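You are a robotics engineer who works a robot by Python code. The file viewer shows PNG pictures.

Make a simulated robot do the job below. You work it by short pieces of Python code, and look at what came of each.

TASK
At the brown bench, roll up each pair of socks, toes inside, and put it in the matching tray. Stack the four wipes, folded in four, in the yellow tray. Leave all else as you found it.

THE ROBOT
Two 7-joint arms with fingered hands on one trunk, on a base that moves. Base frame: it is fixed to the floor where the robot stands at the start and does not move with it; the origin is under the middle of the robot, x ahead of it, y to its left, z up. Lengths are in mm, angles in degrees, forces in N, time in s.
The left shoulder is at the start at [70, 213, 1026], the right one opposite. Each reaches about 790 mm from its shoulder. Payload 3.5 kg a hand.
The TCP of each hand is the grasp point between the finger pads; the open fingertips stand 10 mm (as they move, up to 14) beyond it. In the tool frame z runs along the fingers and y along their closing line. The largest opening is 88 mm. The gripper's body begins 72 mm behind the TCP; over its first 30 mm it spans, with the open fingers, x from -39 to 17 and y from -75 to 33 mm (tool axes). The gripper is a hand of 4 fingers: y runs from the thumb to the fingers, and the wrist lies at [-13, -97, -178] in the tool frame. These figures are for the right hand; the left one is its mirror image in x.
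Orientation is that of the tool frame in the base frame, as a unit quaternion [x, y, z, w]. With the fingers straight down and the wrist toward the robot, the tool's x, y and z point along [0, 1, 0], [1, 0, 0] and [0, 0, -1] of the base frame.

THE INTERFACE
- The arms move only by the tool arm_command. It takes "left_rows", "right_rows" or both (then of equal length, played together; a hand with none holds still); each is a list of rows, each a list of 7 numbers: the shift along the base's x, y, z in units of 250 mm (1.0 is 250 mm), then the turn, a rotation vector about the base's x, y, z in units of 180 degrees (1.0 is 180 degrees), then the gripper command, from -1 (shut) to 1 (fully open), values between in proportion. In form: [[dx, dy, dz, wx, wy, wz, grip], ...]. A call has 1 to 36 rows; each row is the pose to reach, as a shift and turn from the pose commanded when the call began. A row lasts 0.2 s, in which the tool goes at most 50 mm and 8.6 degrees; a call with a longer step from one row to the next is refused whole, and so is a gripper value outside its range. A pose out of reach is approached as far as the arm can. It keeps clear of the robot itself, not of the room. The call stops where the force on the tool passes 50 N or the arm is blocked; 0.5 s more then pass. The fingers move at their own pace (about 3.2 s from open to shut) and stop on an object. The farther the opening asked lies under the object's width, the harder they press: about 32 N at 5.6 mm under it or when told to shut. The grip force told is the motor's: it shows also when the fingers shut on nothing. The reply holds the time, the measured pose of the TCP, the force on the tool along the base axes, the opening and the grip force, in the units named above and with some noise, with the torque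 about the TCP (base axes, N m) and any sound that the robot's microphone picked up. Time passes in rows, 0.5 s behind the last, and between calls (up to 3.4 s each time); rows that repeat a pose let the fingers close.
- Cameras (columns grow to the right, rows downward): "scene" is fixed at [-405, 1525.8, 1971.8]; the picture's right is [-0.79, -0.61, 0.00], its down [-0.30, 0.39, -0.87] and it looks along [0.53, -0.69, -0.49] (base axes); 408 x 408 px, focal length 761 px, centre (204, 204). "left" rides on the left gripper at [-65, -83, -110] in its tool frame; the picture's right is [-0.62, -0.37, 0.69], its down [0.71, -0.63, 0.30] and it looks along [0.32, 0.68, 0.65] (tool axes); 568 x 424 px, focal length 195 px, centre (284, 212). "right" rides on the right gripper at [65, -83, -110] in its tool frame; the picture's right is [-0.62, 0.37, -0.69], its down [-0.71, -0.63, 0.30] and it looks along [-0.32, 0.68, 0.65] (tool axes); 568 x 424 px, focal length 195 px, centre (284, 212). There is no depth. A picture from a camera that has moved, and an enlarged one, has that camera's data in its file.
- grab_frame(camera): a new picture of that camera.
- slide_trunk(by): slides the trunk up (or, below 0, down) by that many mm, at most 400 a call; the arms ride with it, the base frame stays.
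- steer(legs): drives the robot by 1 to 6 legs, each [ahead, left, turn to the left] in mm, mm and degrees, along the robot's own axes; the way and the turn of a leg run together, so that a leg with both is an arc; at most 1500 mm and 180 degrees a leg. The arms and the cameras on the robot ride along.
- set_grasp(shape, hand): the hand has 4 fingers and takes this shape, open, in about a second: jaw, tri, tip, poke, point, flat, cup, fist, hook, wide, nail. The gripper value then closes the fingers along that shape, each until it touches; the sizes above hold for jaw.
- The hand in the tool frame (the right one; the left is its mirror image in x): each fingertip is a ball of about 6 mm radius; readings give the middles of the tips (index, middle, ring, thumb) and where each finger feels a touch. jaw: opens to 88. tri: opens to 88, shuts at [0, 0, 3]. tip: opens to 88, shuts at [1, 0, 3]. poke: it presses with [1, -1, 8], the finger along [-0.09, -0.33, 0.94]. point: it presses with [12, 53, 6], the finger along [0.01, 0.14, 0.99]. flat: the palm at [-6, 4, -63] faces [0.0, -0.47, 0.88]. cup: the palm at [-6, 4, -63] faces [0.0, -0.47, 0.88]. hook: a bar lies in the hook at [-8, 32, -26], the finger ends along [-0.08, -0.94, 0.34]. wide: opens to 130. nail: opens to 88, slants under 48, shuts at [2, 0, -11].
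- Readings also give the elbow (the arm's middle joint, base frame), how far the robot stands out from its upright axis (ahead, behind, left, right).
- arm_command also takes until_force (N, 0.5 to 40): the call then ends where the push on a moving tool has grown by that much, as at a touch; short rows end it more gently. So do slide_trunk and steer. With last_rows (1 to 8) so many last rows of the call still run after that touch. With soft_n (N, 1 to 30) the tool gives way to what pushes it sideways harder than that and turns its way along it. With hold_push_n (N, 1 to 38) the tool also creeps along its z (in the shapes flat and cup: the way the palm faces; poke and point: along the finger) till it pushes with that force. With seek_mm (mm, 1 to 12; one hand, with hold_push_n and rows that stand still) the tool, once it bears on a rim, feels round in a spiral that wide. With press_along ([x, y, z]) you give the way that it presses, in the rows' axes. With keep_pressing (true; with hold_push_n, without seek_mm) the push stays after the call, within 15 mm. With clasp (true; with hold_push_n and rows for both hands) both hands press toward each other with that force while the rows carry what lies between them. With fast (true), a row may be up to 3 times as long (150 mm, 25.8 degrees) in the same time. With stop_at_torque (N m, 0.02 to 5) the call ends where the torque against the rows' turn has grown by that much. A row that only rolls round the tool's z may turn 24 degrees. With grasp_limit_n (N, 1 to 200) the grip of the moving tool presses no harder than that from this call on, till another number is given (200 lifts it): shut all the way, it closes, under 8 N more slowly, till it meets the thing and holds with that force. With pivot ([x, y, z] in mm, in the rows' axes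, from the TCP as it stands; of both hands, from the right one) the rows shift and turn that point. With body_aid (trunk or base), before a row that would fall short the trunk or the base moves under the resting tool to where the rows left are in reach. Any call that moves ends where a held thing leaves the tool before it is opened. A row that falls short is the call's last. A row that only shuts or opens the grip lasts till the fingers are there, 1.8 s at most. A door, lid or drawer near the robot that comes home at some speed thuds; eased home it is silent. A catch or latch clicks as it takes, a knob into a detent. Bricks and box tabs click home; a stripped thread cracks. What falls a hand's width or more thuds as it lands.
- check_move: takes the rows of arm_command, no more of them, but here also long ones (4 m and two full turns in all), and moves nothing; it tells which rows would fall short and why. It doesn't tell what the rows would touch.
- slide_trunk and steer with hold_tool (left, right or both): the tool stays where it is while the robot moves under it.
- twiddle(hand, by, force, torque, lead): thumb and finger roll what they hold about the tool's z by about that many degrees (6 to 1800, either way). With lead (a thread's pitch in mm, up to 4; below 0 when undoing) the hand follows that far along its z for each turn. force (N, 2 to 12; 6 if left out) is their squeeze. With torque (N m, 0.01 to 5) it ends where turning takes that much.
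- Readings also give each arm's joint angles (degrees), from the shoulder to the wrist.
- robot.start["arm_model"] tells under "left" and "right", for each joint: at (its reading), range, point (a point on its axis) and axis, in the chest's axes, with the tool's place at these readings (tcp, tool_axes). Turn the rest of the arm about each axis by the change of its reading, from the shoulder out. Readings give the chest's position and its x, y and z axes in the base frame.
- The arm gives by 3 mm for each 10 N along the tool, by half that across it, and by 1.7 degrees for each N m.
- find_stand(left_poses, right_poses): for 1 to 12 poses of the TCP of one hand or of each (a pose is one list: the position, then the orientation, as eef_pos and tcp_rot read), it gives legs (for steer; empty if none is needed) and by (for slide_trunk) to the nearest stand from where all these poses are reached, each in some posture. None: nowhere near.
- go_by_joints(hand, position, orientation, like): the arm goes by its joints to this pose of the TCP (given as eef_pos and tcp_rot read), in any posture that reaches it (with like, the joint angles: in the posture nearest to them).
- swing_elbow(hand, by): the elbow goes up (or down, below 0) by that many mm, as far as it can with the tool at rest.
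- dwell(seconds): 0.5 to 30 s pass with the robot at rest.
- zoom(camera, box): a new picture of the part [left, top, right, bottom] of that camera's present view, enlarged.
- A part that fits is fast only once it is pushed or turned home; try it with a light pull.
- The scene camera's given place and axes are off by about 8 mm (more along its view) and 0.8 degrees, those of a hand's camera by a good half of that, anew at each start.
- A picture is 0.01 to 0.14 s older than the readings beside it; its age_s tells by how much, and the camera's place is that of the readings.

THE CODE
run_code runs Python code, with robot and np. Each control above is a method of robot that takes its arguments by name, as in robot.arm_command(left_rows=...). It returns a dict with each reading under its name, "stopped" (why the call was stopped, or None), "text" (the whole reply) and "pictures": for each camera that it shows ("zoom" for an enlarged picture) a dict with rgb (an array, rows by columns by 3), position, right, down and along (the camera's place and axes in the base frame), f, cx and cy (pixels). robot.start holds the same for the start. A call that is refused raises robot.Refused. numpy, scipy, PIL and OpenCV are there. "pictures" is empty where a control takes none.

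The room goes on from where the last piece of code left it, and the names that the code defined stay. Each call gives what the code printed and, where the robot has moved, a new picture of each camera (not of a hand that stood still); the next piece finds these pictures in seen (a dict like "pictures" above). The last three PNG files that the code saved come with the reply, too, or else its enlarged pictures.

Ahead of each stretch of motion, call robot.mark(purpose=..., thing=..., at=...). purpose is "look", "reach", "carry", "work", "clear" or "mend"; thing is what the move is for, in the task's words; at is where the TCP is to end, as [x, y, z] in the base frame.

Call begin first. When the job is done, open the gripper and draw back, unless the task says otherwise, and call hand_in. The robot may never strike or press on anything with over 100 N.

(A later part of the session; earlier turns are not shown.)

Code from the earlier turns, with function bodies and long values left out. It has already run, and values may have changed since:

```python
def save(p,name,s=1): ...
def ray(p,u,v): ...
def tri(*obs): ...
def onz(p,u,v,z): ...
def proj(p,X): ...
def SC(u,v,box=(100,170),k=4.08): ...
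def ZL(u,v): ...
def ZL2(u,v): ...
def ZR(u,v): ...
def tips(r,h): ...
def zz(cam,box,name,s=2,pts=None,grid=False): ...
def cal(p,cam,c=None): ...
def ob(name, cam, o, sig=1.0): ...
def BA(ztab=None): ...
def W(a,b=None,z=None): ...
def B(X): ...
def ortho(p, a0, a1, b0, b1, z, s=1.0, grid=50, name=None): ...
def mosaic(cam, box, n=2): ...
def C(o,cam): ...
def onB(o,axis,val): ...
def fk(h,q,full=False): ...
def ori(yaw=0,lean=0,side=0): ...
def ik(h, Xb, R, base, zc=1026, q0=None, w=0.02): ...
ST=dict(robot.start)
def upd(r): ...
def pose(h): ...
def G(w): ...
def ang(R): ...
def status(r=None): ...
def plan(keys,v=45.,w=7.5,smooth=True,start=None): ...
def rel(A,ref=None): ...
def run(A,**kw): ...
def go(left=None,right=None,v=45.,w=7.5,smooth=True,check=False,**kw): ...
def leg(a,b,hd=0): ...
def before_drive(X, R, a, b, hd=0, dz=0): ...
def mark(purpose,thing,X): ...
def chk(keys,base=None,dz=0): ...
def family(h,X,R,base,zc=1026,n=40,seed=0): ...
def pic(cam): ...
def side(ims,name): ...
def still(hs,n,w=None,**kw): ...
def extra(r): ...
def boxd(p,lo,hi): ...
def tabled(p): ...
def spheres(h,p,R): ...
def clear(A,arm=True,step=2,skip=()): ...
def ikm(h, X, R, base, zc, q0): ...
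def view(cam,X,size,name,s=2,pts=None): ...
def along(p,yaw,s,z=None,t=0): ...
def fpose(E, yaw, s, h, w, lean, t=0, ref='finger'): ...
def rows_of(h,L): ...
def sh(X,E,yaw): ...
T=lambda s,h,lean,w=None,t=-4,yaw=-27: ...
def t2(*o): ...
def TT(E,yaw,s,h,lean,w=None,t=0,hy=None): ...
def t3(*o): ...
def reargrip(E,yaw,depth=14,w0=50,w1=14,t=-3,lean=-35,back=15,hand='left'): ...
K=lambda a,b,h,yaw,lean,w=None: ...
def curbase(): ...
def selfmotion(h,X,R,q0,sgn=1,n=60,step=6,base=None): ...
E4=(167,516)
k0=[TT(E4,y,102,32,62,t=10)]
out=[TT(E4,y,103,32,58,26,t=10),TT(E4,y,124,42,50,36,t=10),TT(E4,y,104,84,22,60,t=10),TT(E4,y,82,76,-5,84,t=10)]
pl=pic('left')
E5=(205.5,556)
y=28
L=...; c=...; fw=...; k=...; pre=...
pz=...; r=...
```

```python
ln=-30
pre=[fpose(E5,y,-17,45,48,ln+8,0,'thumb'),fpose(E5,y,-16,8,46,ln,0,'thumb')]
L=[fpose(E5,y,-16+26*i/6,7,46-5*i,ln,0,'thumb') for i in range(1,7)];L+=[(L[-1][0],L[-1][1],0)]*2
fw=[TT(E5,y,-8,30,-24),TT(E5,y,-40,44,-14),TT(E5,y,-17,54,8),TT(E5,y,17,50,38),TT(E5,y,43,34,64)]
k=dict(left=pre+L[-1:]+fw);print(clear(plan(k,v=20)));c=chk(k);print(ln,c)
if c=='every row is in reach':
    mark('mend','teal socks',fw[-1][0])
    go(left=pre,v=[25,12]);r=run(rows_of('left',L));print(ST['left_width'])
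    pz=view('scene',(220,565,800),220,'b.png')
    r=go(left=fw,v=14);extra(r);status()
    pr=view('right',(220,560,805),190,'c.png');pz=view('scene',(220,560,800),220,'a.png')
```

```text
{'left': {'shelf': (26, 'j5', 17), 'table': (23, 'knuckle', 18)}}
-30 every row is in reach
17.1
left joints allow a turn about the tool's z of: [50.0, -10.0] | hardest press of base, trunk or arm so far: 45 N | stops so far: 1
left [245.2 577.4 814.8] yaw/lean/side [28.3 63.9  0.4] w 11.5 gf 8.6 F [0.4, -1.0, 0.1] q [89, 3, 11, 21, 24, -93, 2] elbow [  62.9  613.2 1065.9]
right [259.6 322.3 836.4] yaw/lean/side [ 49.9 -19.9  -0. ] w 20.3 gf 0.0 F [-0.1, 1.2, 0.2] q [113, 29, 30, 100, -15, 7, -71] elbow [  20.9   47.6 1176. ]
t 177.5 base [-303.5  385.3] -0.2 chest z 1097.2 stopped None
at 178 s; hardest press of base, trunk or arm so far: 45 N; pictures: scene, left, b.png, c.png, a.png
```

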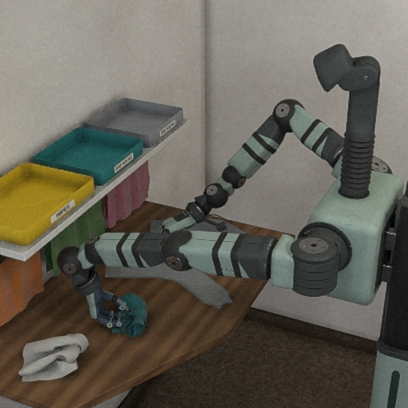

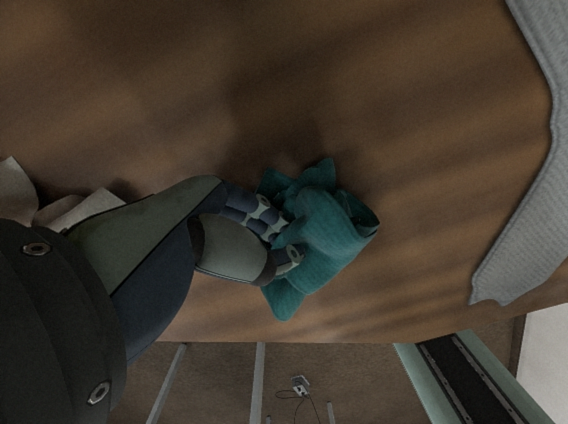

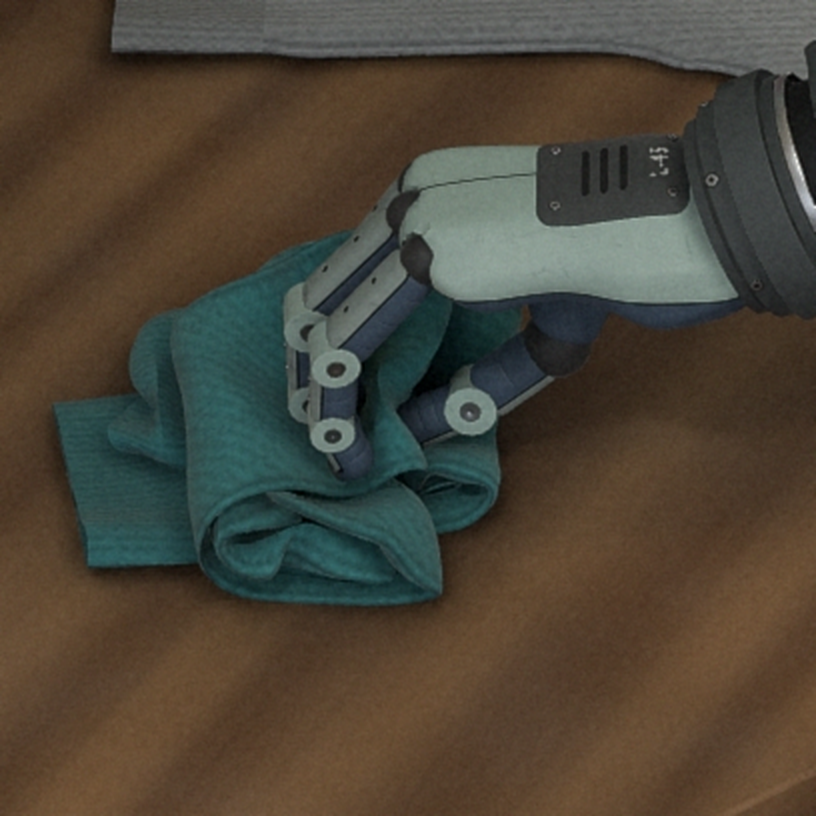

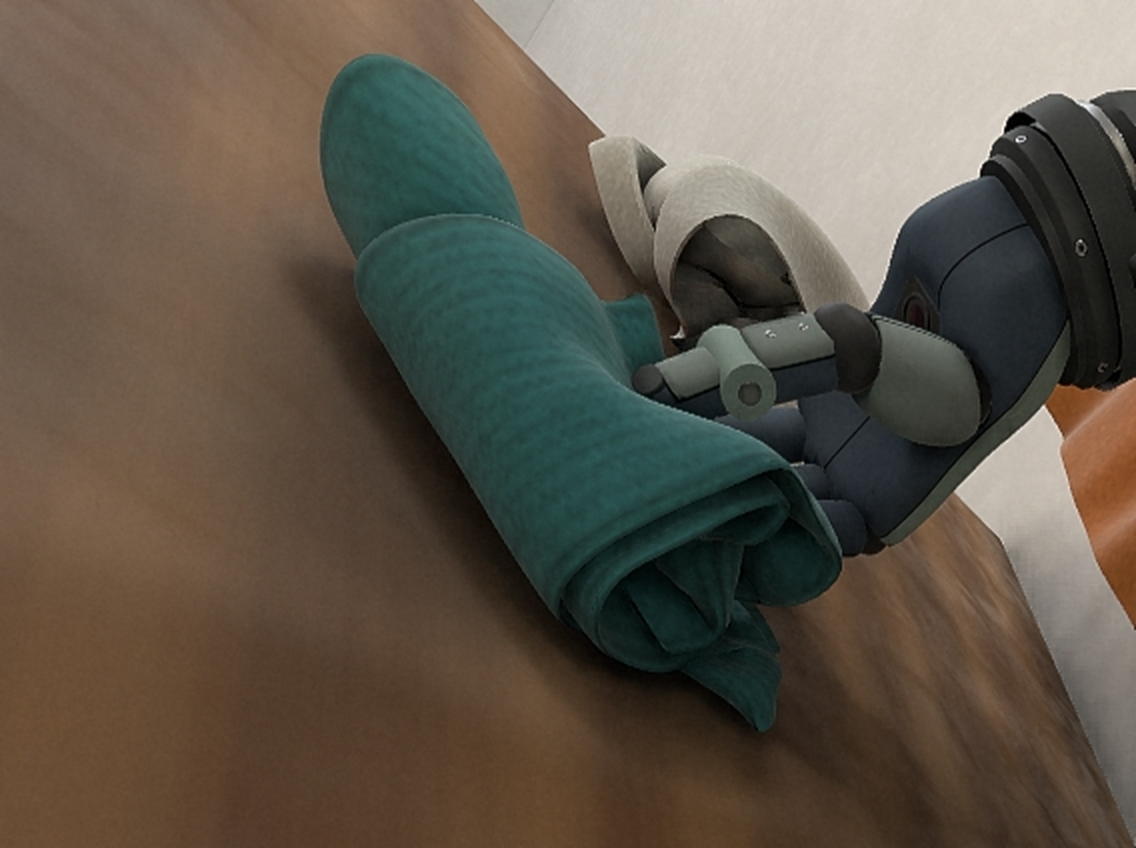

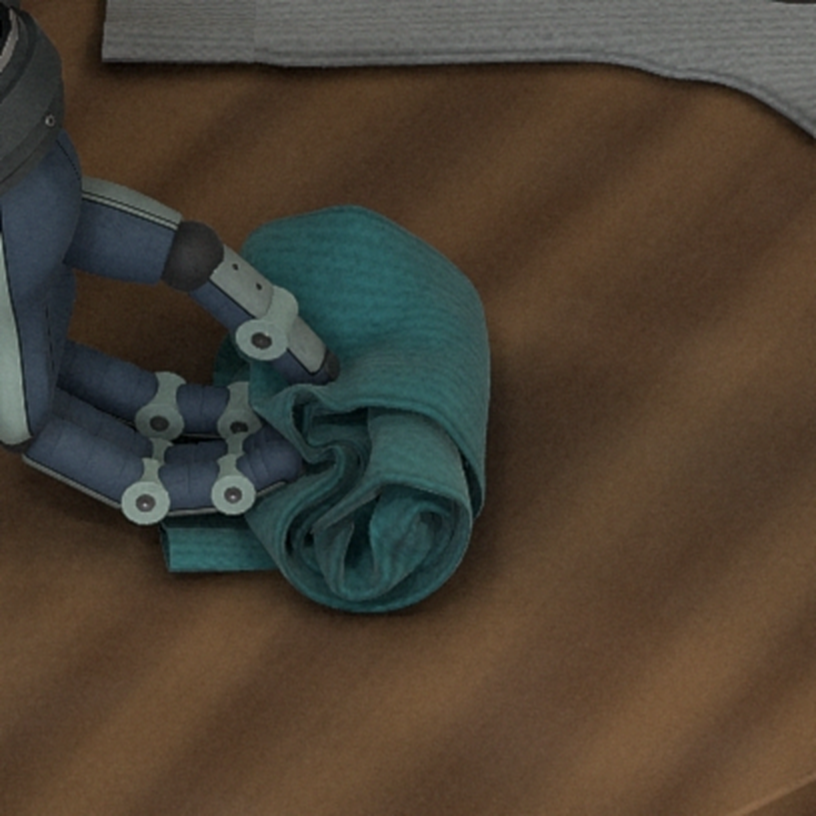

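```python
k0=[TT(E5,y,58,25,57)]
out=[TT(E5,y,60,26,55,22),TT(E5,y,80,28,47,24),TT(E5,y,98,32,40,26),TT(E5,y,100,62,22,34),TT(E5,y,80,88,0,70)]
v=[6,12,12,25,30]
k=dict(left=k0+out);print(clear(plan(k,v=15),step=1));c=chk(k);print(c)
```

```text
{'left': {'table': (21, 'knuckle', 0), 'shelf': (16, 'j5', 4), 'trays': (31, 'j5', 4)}}
every row is in reach
at 178 s; hardest press of base, trunk or arm so far: 45 N; pictures: scene
```

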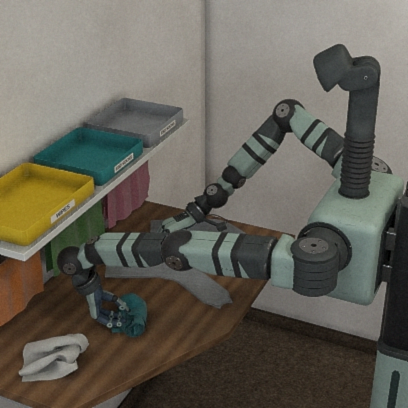

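```python
mark('work','teal socks',k0[0][0]);r=go(left=k0,v=8)
pz=view('scene',(235,570,800),220,'c.png')
mark('clear','teal socks',out[-1][0]);r=go(left=out,v=v);extra(r);status()
pz=view('scene',(235,570,800),220,'a.png')
pl=pic('left');side([ortho(pz,140,340,470,670,795,2.5,grid=20),ortho(pl,140,340,470,670,805,2.5,grid=20)],'b.png')
```

```text
left joints allow a turn about the tool's z of: [160.0, -70.0] | hardest press of base, trunk or arm so far: 45 N | stops so far: 1
left [274.8 593.9 870.6] yaw/lean/side [28.2 -0.1 -0.3] w 68.8 gf 0.1 F [0.3, -0.3, -0.3] q [125, 16, 36, 98, 53, 9, 14] elbow [  17.7  668.9 1241.8]
right [260.6 323.  835.7] yaw/lean/side [ 49.9 -19.9   0.1] w 20.3 gf 0.1 F [-0.2, 1.3, 0.3] q [113, 29, 30, 100, -15, 6, -71] elbow [  21.    47.6 1174.9]
t 181.6 base [-303.5  385.2] -0.2 chest z 1095.8 stopped None
at 182 s; hardest press of base, trunk or arm so far: 45 N; pictures: scene, left, c.png, a.png, b.png
```

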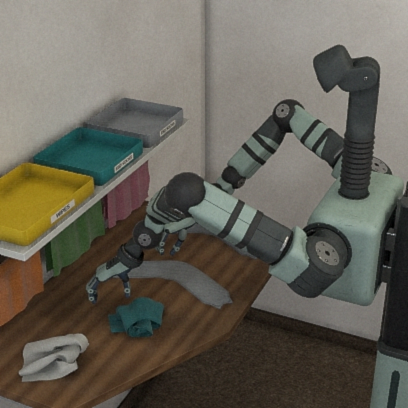

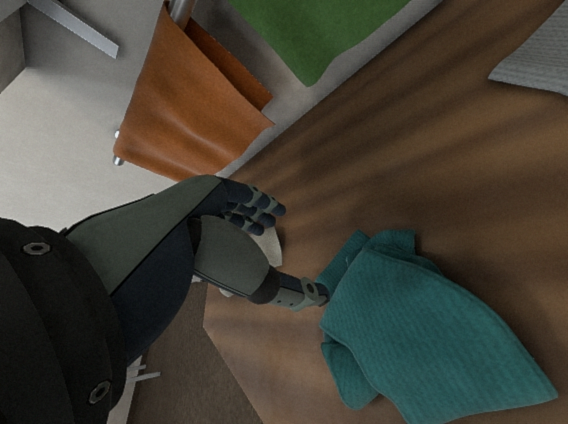

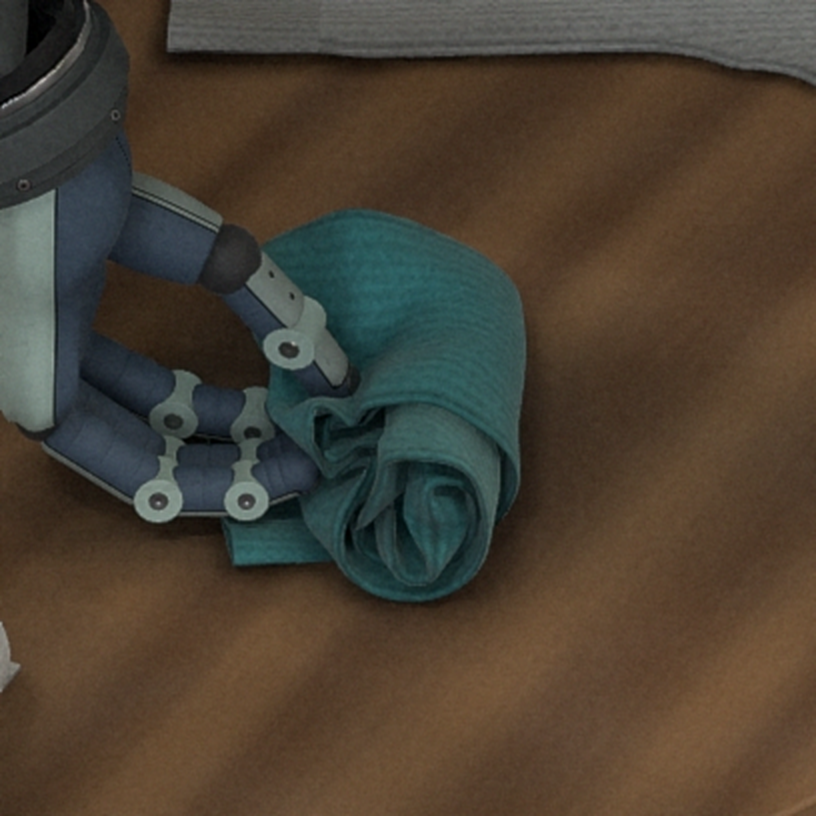

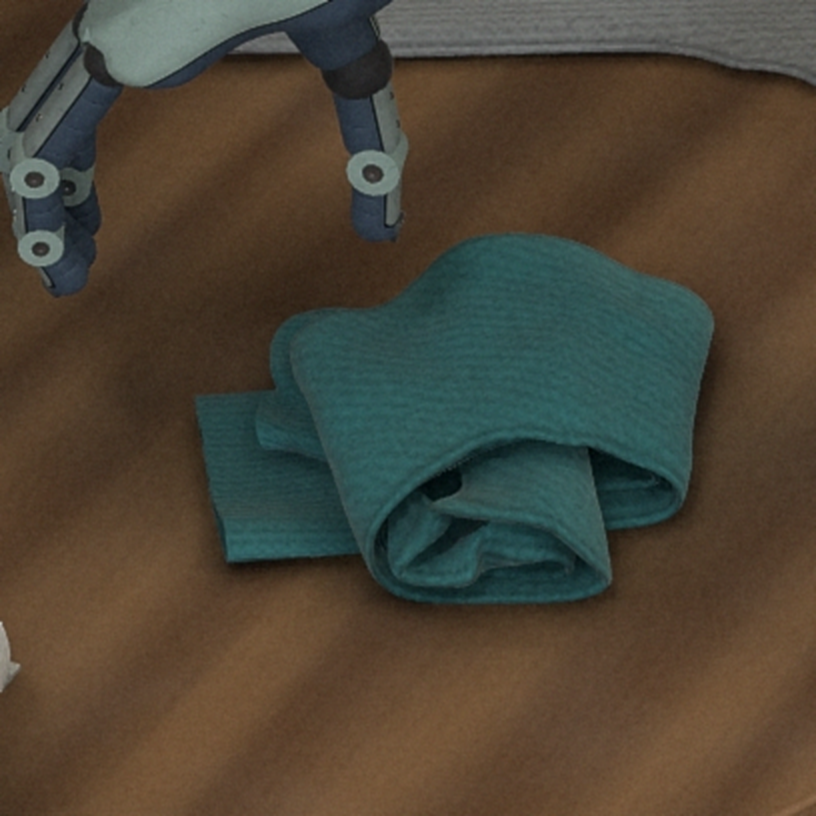

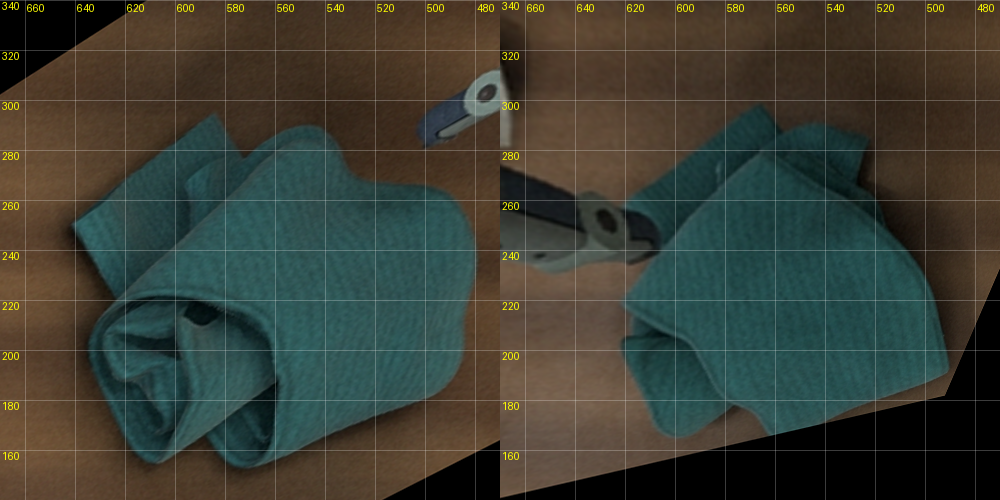

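```python
Ec=(214,563);y=28
pre=[TT(Ec,y,-4,72,-10,88),TT(Ec,y,-6,24,-15,88)]
L=[TT(Ec,y,-6+6*i/11,24-3*i/11,-15,88-5.3*i) for i in range(1,12)];L+=[(L[-1][0],L[-1][1],0)]*2
up=[TT(Ec,y,0,70,-10),((195,545,930),ori(10,-5))]
k=dict(left=pre+L[-1:]+up);print(clear(plan(k,v=25)));c=chk(k);print(c)
if c=='every row is in reach':
    mark('reach','teal socks',L[-1][0])
    go(left=pre,v=[35,14]);r=run(rows_of('left',L),grasp_limit_n=5);print(ST['left_width'],ST['left_gripper_force'])
    pz=view('scene',(220,565,800),220,'b.png')
    mark('carry','teal socks',(380,414,1148))
    r=go(left=up,v=[18,28]);extra(r);status()
    pz=view('scene',(200,550,870),300,'a.png')
```

```text
{'left': {}}
every row is in reach
74.9 4.8
STOP: stopped in row 4 (left hand): the held thing left the tool; the commanded pose is now the measured one
left joints allow a turn about the tool's z of: [230.0, -200.0] | hardest press of base, trunk or arm so far: 45 N | stops so far: 1 | stopped in row 4 (left hand): the held thing left the tool; the commanded pose is now the measured one
left [213.9 563.1 857.1] yaw/lean/side [26.4 -9.9  0.2] w 55.4 gf 0.0 F [-0.2, -0.4, -0.3] q [125, 9, 38, 117, 64, 25, 38] elbow [  22.3  627.9 1246. ]
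right [260.4 322.7 835.6] yaw/lean/side [ 49.8 -19.8   0.1] w 20.3 gf 0.0 F [-0.1, 1.4, 0.6] q [113, 29, 30, 100, -15, 6, -71] elbow [  21.    47.6 1174.9]
t 188.2 base [-303.5  385.2] -0.2 chest z 1095.3 stopped stopped in row 4 (left hand): the held thing left the tool; the commanded pose is now the measured one
at 189 s; hardest press of base, trunk or arm so far: 45 N; pictures: scene, left, b.png, a.png
```

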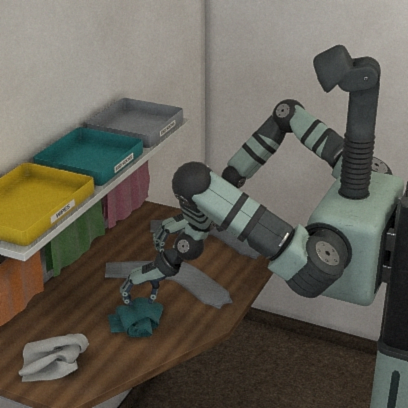

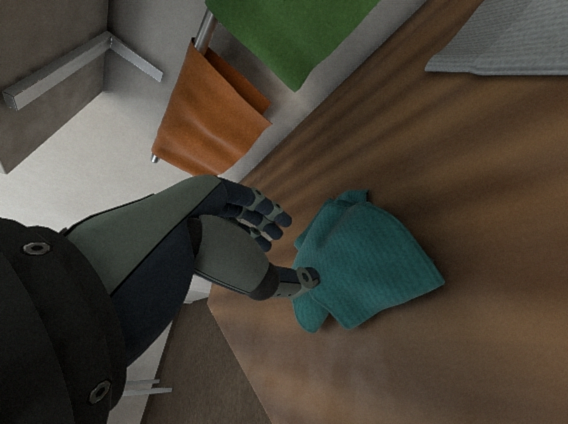

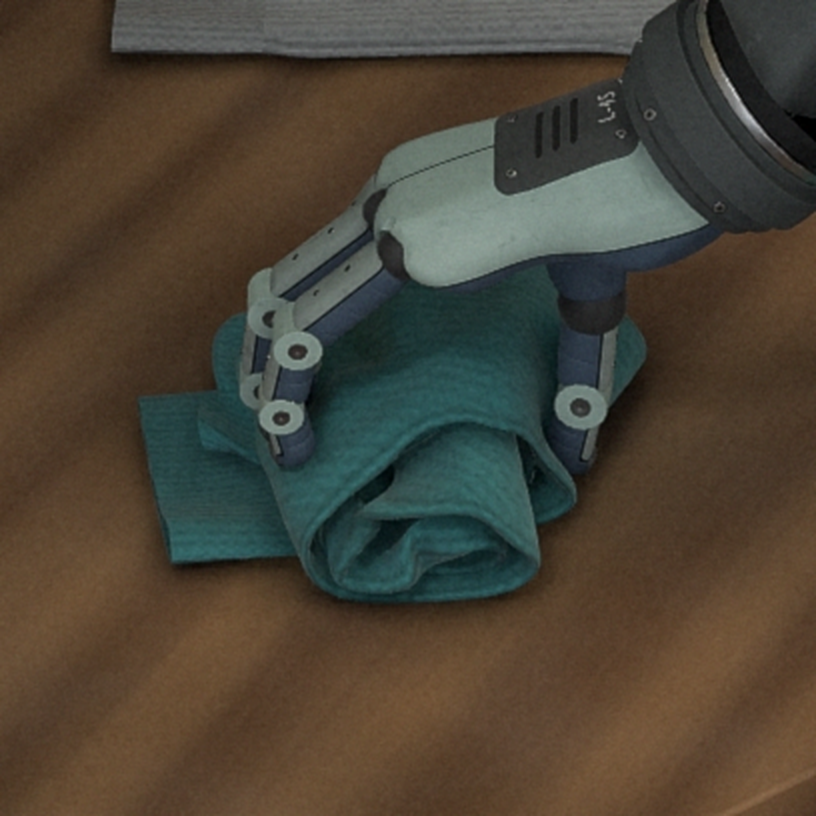

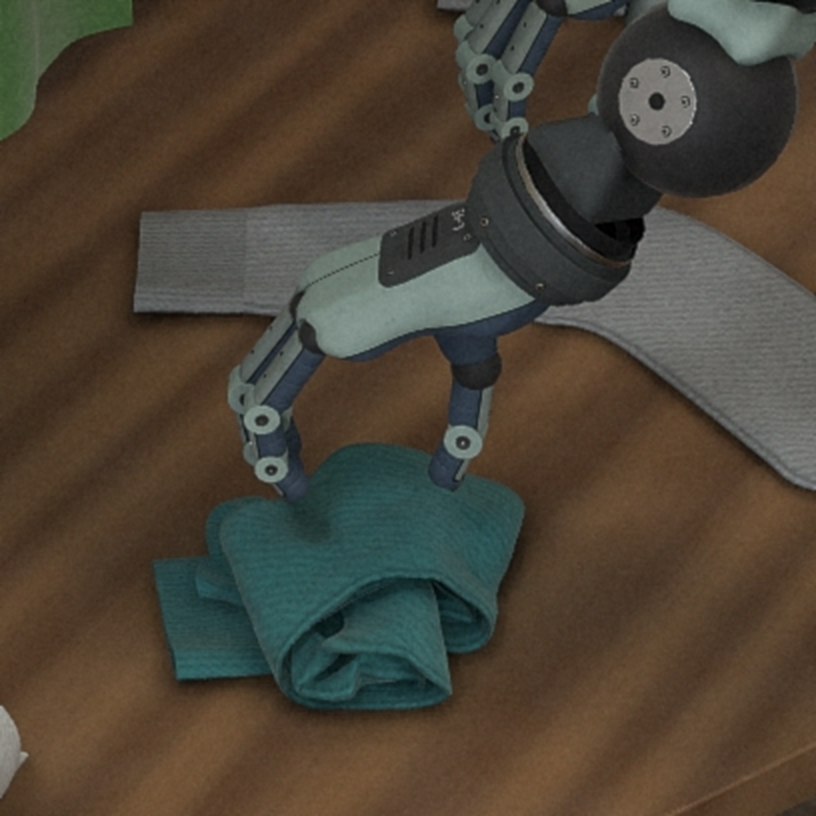

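```python
pre=[TT(Ec,y,-2,70,-7,88),TT(Ec,y,-2,18,-6,88)]
mark('mend','teal socks',pre[-1][0])
r=still(['left'],1,88)
go(left=pre[1:],v=14)
r=still(['left'],2,0,grasp_limit_n=14);status()
pz=view('scene',(220,565,800),220,'b.png')
if ST['left_width']<60:
    mark('carry','teal socks',(380,414,1148))
    r=go(left=[TT(Ec,y,-2,60,-8),((195,545,930),ori(10,-5))],v=[15,28]);extra(r);status()
    pz=view('scene',(200,550,870),300,'a.png')
```

```text
left [211.8 562.2 801.8] yaw/lean/side [27.8 -6.   0.1] w 6.5 gf 14.2 F [-0.1, 0.6, 2.3] q [117, 8, 36, 112, 60, 26, 37] elbow [  42.   624.2 1208. ]
right [260.2 322.8 835.9] yaw/lean/side [ 49.9 -19.8  -0. ] w 20.3 gf 0.2 F [-0.2, 1.4, 0.6] q [113, 29, 30, 100, -15, 6, -71] elbow [  21.    47.6 1174.9]
t 196.9 base [-303.5  385.3] -0.2 chest z 1095.4 stopped None
left joints allow a turn about the tool's z of: [220.0, -120.0] | hardest press of base, trunk or arm so far: 45 N | stops so far: 1
left [195.6 544.6 929.4] yaw/lean/side [10.2 -5.  -0.1] w 6.3 gf 13.6 F [-0.1, -0.4, -0.7] q [139, 21, 42, 125, 54, 17, 14] elbow [ -31.   688.8 1296. ]
right [260.8 322.7 835.6] yaw/lean/side [ 49.8 -19.8   0.1] w 20.3 gf 0.1 F [0.0, 1.4, 0.3] q [113, 29, 30, 100, -15, 6, -71] elbow [  21.    47.6 1174.9]
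t 198.8 base [-303.5  385.2] -0.2 chest z 1095.5 stopped None
at 199 s; hardest press of base, trunk or arm so far: 45 N; pictures: scene, left, b.png, a.png
```

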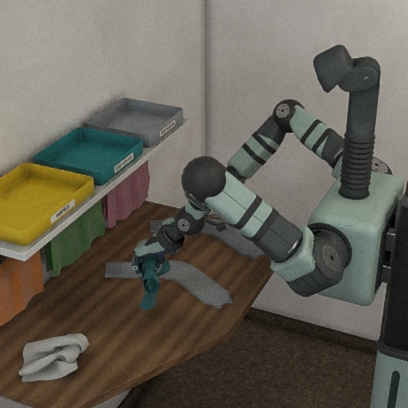

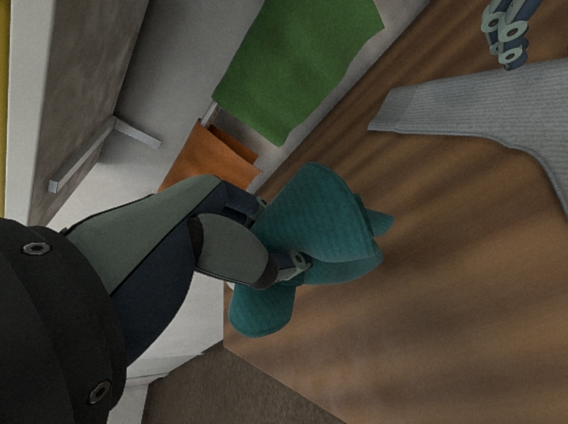

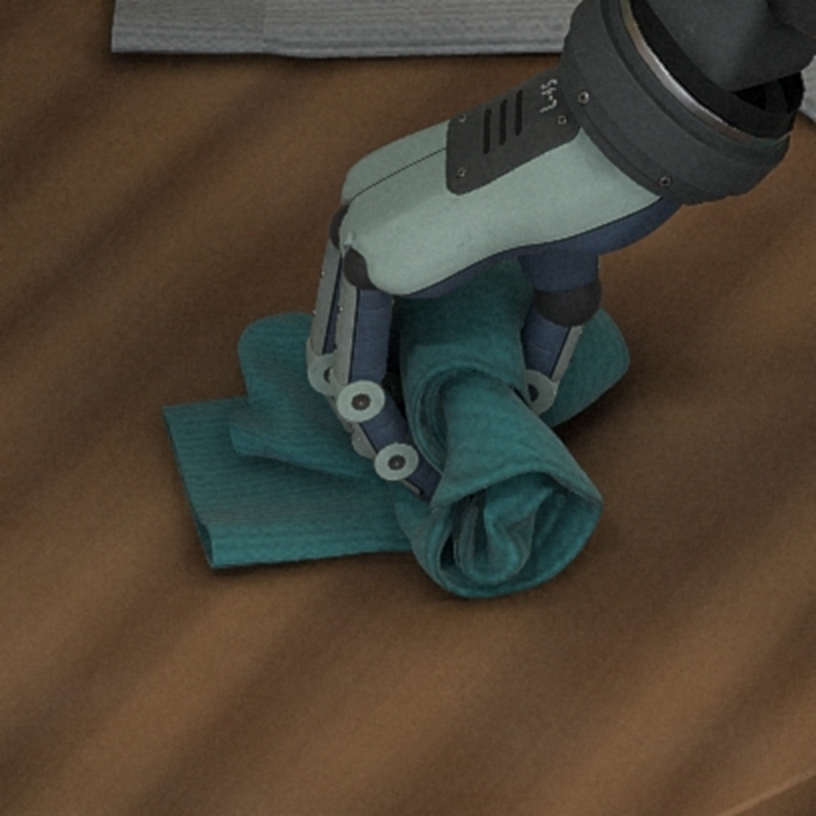

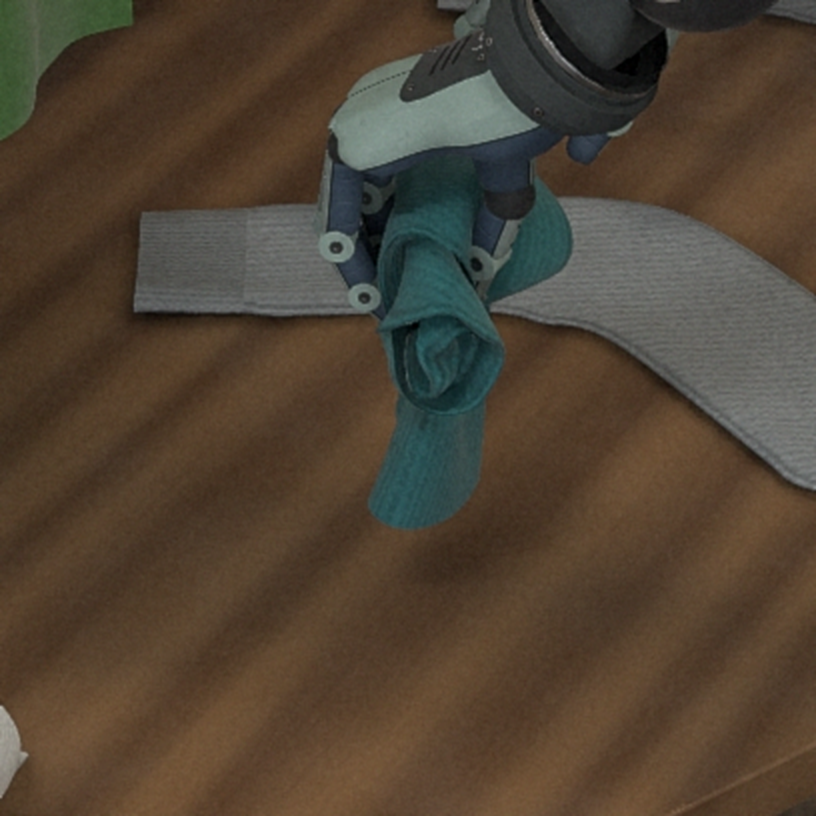

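```python
r=upd(robot.slide_trunk(by=165));extra(r);status()
kl=[((215,490,1230),ori(0,-12)),((300,440,1310),ori(-5,-18)),((452,416,1300),ori(-8,-22)),((462,414,1232),ori(-8,-18)),((425,414,1185),ori(-4,-8)),((382,414,1146),ori(0,3))]
print(clear(plan(dict(left=kl),v=35),step=1));print(chk(dict(left=kl)))
```

```text
hardest press of base, trunk or arm so far: 45 N | stops so far: 1
left [ 196.4  544.5 1094.1] yaw/lean/side [10.2 -5.  -0.1] w 6.3 gf 14.4 F [-0.1, -0.4, -0.7] q [139, 21, 43, 124, 55, 17, 14] elbow [ -30.5  690.6 1460.2]
right [260.7 322.4 999.8] yaw/lean/side [ 49.9 -19.9   0.1] w 20.3 gf 0.0 F [0.0, 1.2, 0.8] q [113, 29, 30, 100, -15, 6, -71] elbow [  20.6   46.5 1339.1]
t 203.2 base [-303.5  385.2] -0.2 chest z 1260.0 stopped None
{'left': {'trays': (20, 'knuckle', 17)}}
every row is in reach
at 204 s; hardest press of base, trunk or arm so far: 45 N; pictures: scene, right, left
```

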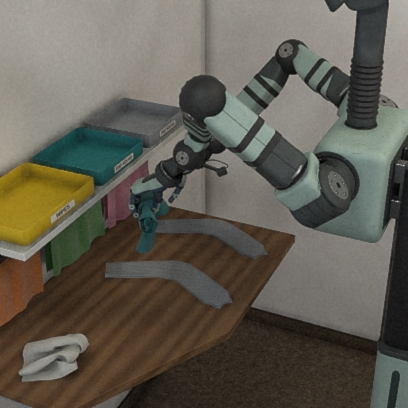

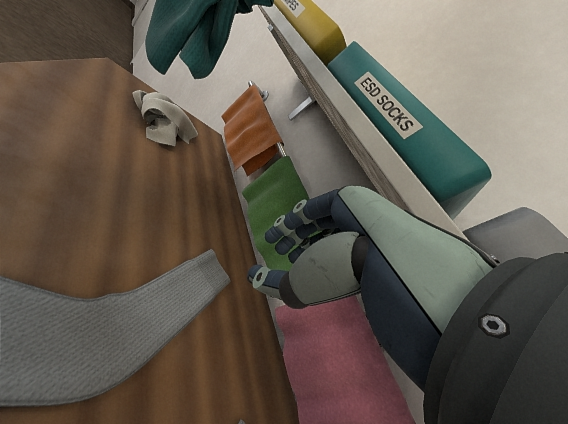

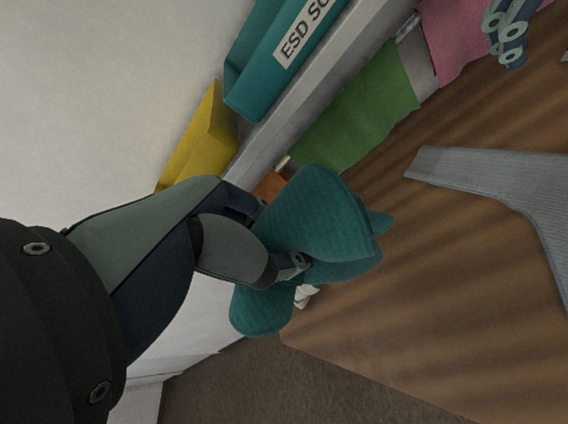

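```python
r=go(left=kl[:3]+[((460,414,1250),ori(-8,-20))],v=[40,40,35,25]);extra(r);status()
pz=view('scene',(430,414,1190),330,'a.png')
```

```text
left joints allow a turn about the tool's z of: [30.0, -20.0] | hardest press of base, trunk or arm so far: 45 N | stops so far: 1
left [ 458.8  414.8 1250.5] yaw/lean/side [ -8.1 -20.1   0.2] w 5.0 gf 14.0 F [-0.1, -0.2, -0.5] q [119, -9, 38, 33, 33, -20, -29] elbow [  32.1  538.3 1379.9]
right [ 260.5  322.2 1000.7] yaw/lean/side [ 49.9 -19.9   0.1] w 20.3 gf 0.1 F [0.0, 1.4, 0.4] q [113, 29, 30, 100, -15, 7, -71] elbow [  20.8   46.8 1340. ]
t 208.2 base [-303.5  385.2] -0.2 chest z 1260.8 stopped None
at 209 s; hardest press of base, trunk or arm so far: 45 N; pictures: scene, left, a.png
```

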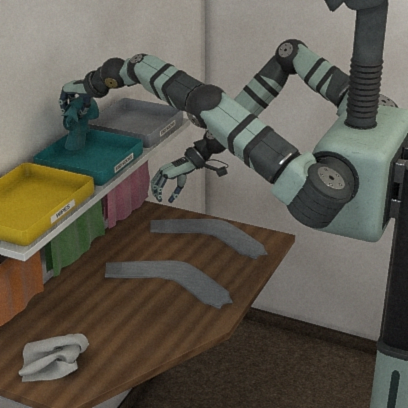

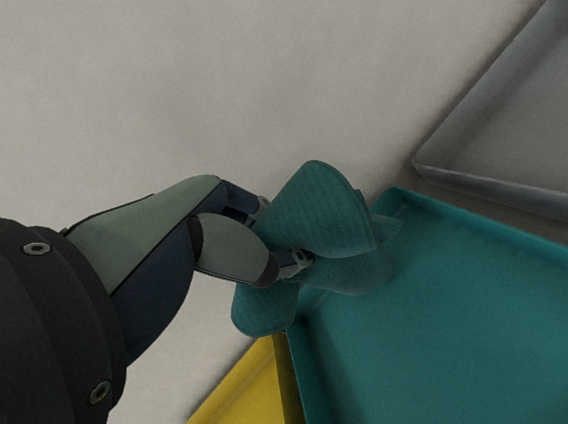

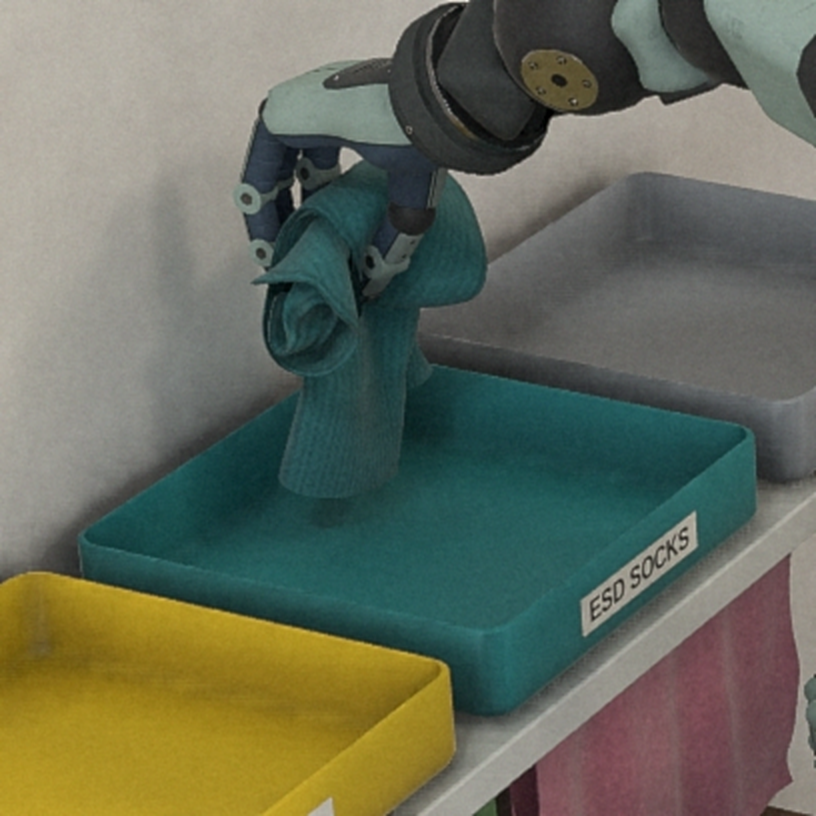

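```python
kl=[((452,414,1232),ori(-8,-18)),((420,414,1203),ori(-6,-10)),((396,412,1165),ori(-5,0)),((390,412,1148),ori(-5,4)),((378,412,1145),ori(-5,6))]
c=chk(dict(left=kl));print(c)
if c=='every row is in reach':
    r=go(left=kl,v=[16,16,14,8,8]);extra(r);status()
    pz=view('scene',(410,414,1150),260,'a.png')
```

```text
every row is in reach
left joints allow a turn about the tool's z of: [40.0, -10.0] | hardest press of base, trunk or arm so far: 45 N | stops so far: 1
left [ 377.6  411.5 1147. ] yaw/lean/side [-4.9  6.  -0.2] w 4.0 gf 14.3 F [0.5, -0.6, 2.4] q [116, -12, 35, 37, 44, -38, -26] elbow [  33.4  522.4 1366.9]
right [ 260.2  321.9 1000.9] yaw/lean/side [ 49.8 -19.9   0.1] w 20.3 gf 0.0 F [-0.1, 1.3, 0.4] q [113, 29, 30, 100, -15, 7, -71] elbow [  20.8   46.8 1340. ]
t 211.6 base [-303.5  385.3] -0.2 chest z 1261.0 stopped None
at 212 s; hardest press of base, trunk or arm so far: 45 N; pictures: scene, left, a.png
```

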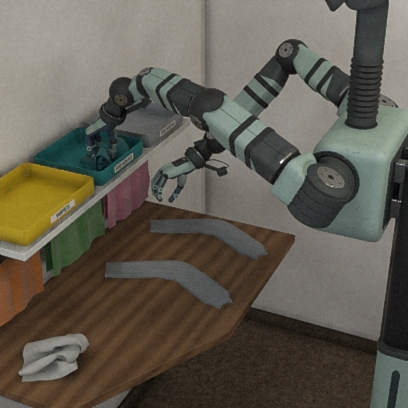

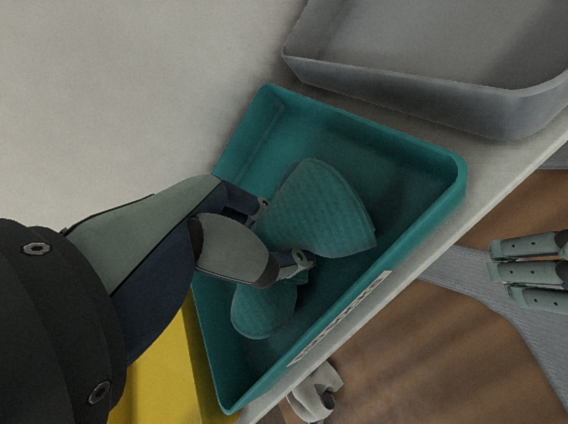

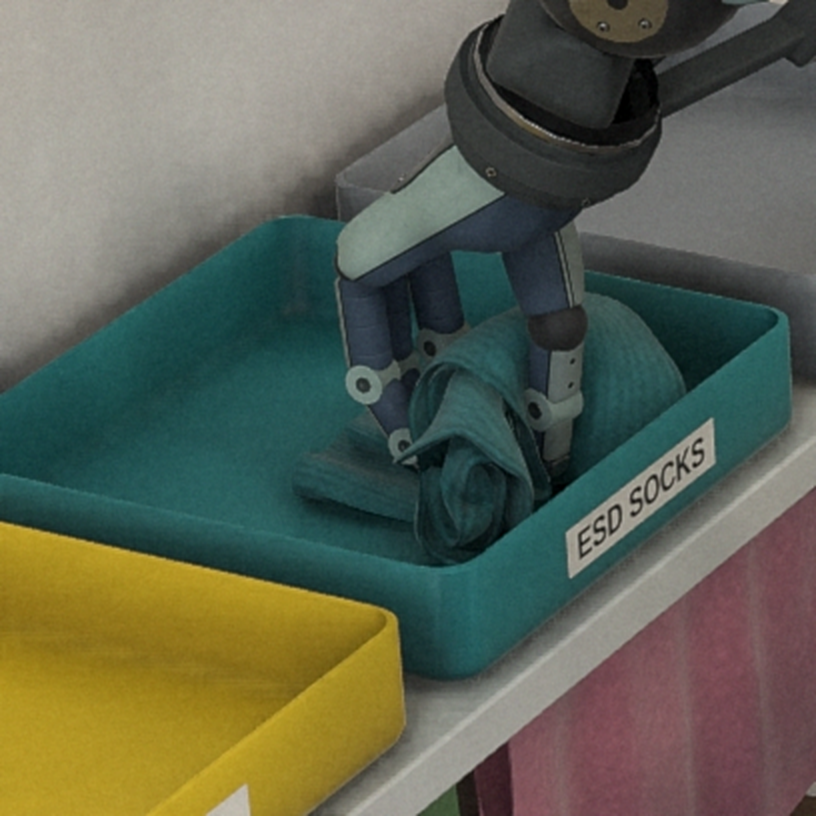

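```python
L=[((378+11*min(1,max(0,(i-6)/9)),412,1148),ori(-5,5),min(88,10+5.3*i)) for i in range(1,17)]
mark('clear','teal socks',(330,430,1270))
r=run(rows_of('left',L));status()
pz=view('scene',(410,414,1150),260,'b.png')
r=go(left=[((389,412,1205),ori(-5,2)),((370,420,1245),ori(-5,-5)),((300,450,1265),ori(-8,-8),70)],v=[15,25,35]);extra(r);status()
pz=view('scene',(410,414,1150),260,'a.png');view('left',(400,414,1140),220,'c.png');
```

```text
left [ 389.6  412.  1146.4] yaw/lean/side [-4.8  5.1  0.3] w 83.0 gf 0.0 F [0.5, -0.3, 1.7] q [114, -15, 30, 30, 42, -42, -25] elbow [  36.3  512.6 1350.2]
right [ 260.5  321.9 1000.7] yaw/lean/side [ 49.9 -19.9   0.1] w 20.3 gf 0.0 F [0.0, 1.1, 0.4] q [113, 29, 30, 100, -15, 7, -71] elbow [  20.8   46.8 1340. ]
t 215.9 base [-303.5  385.3] -0.2 chest z 1261.0 stopped None
left joints allow a turn about the tool's z of: [100.0, -50.0] | hardest press of base, trunk or arm so far: 45 N | stops so far: 1
left [ 299.   450.7 1264.7] yaw/lean/side [-8.1 -8.1 -0. ] w 69.7 gf 0.0 F [-0.4, -0.3, -0.3] q [144, 12, 50, 86, 47, -13, -20] elbow [ -43.6  640.3 1487. ]
right [ 260.8  322.1 1000.7] yaw/lean/side [ 49.8 -19.9   0.1] w 20.3 gf 0.1 F [-0.1, 1.8, 0.5] q [113, 29, 30, 100, -15, 6, -71] elbow [  20.8   46.8 1340. ]
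t 219.0 base [-303.5  385.2] -0.2 chest z 1261.0 stopped None
at 219 s; hardest press of base, trunk or arm so far: 45 N; pictures: scene, left, b.png, a.png, c.png
```

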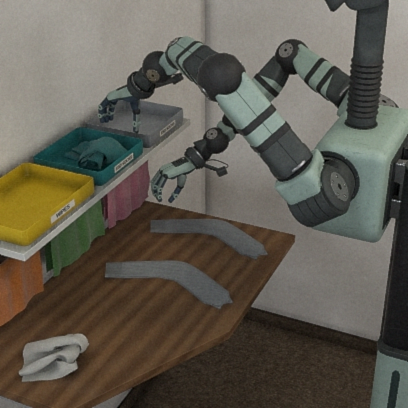

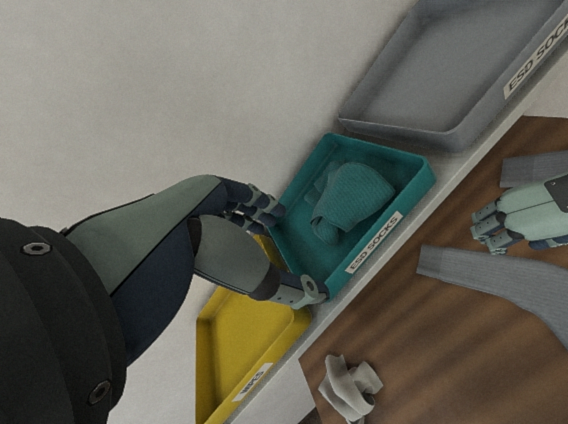

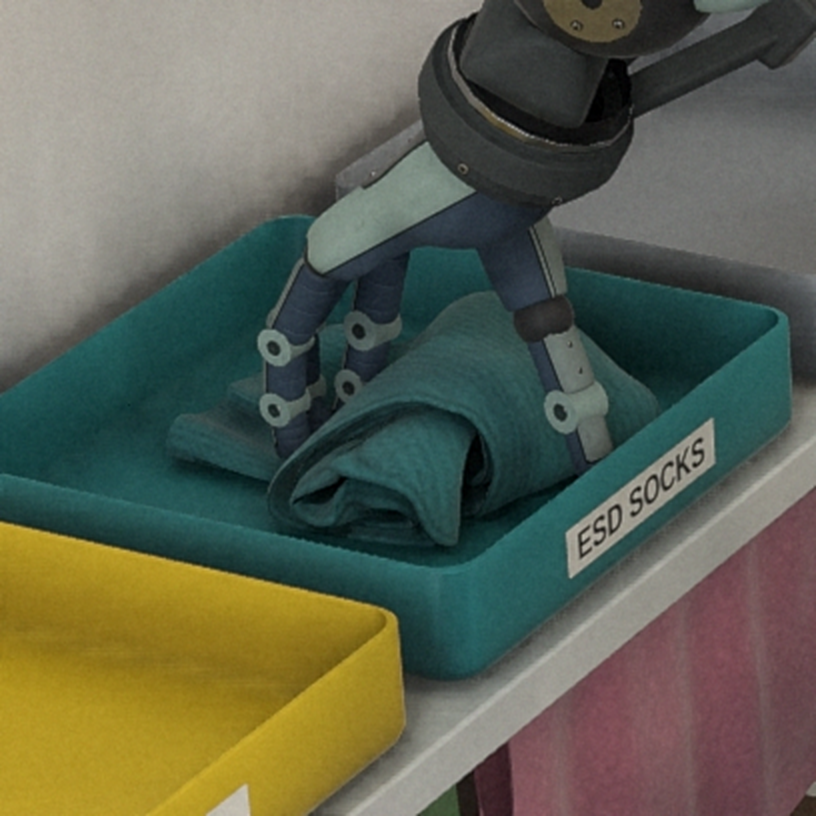

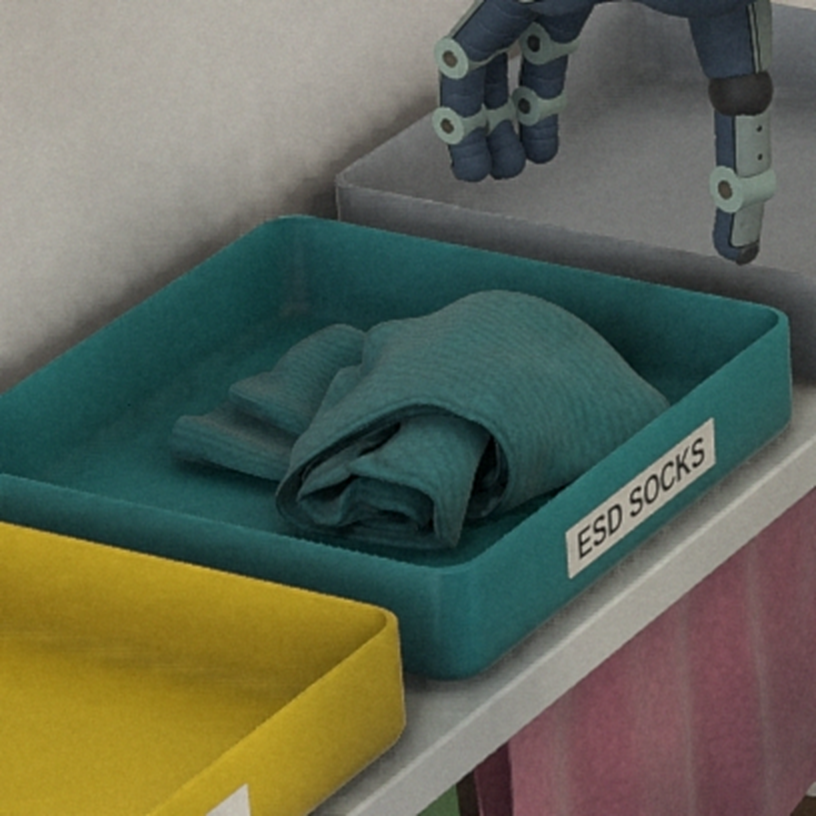

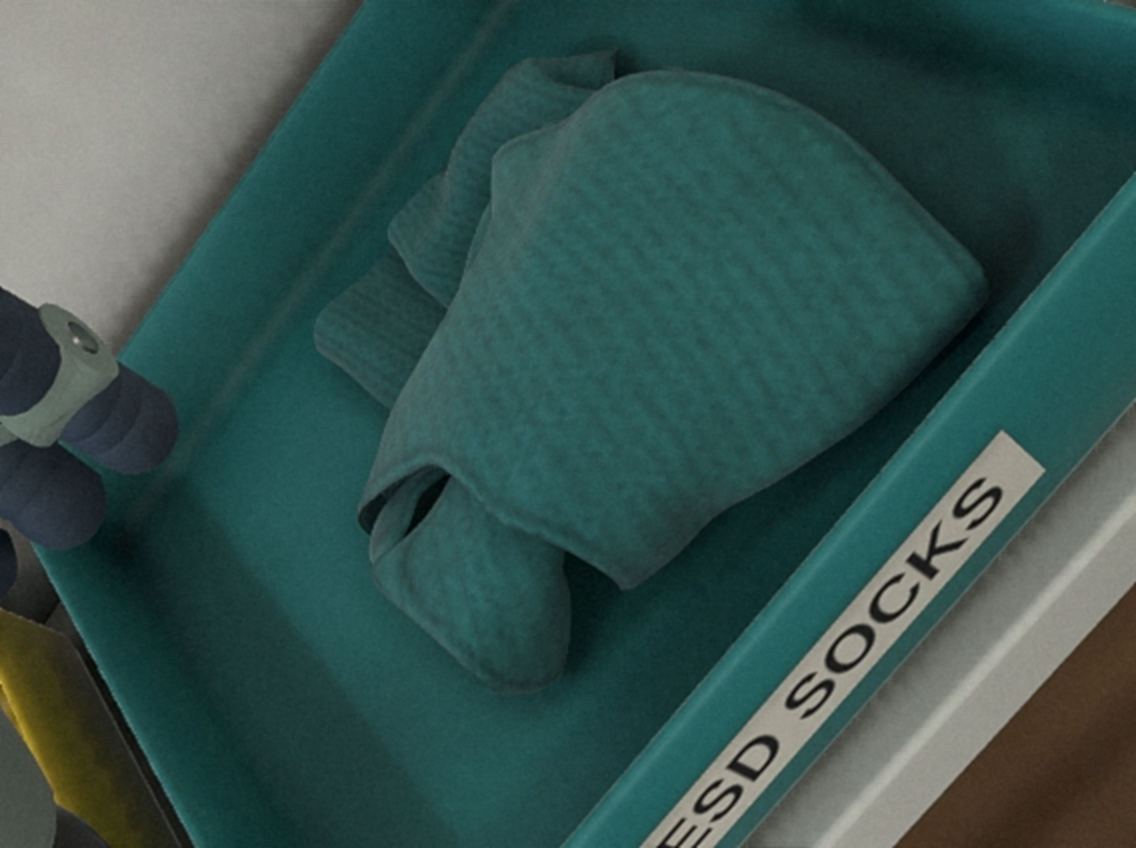

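```python
base=(-285,122,5)
XL,RL=before_drive((95,150,880),ori(-27),*base,dz=-165)
kl=[((200,470,1240),ori(-15,-5),50),(XL,RL,30)];print(XL,clear(plan(dict(left=kl))),chk(dict(left=kl)))
mark('reach','grey sock',(95,150,880))
r=go(left=kl);r=upd(robot.slide_trunk(by=-165));r=upd(robot.steer(legs=[leg(*base)]));extra(r);status()
pl=pic('left');pr=pic('right');pz=mosaic('scene',[90,190,290,330])
side([ortho(p,0,480,0,460,783,1.1) for p in (pz,pl,pr)],'b.png')
```

```text
[  77.4  378.6 1045. ] {'left': {}} every row is in reach
hardest press of base, trunk or arm so far: 45 N | stops so far: 1
left [ 94.4 140.  880.1] yaw/lean/side [-27.8   0.3   0.1] w 31.5 gf 0.0 F [-0.1, -0.4, -0.1] q [132, 8, 55, 133, 41, 23, -4] elbow [  -2.4  371.7 1280. ]
right [281.2  98.6 835.7] yaw/lean/side [ 54.6 -19.9   0. ] w 20.3 gf 0.2 F [-0.2, 1.3, 0.5] q [113, 29, 30, 100, -15, 6, -71] elbow [  65.5 -194.2 1175. ]
t 226.3 base [-289.   118.8] 4.7 chest z 1095.6 stopped None
at 226 s; hardest press of base, trunk or arm so far: 45 N; pictures: scene, right, left, b.png
```

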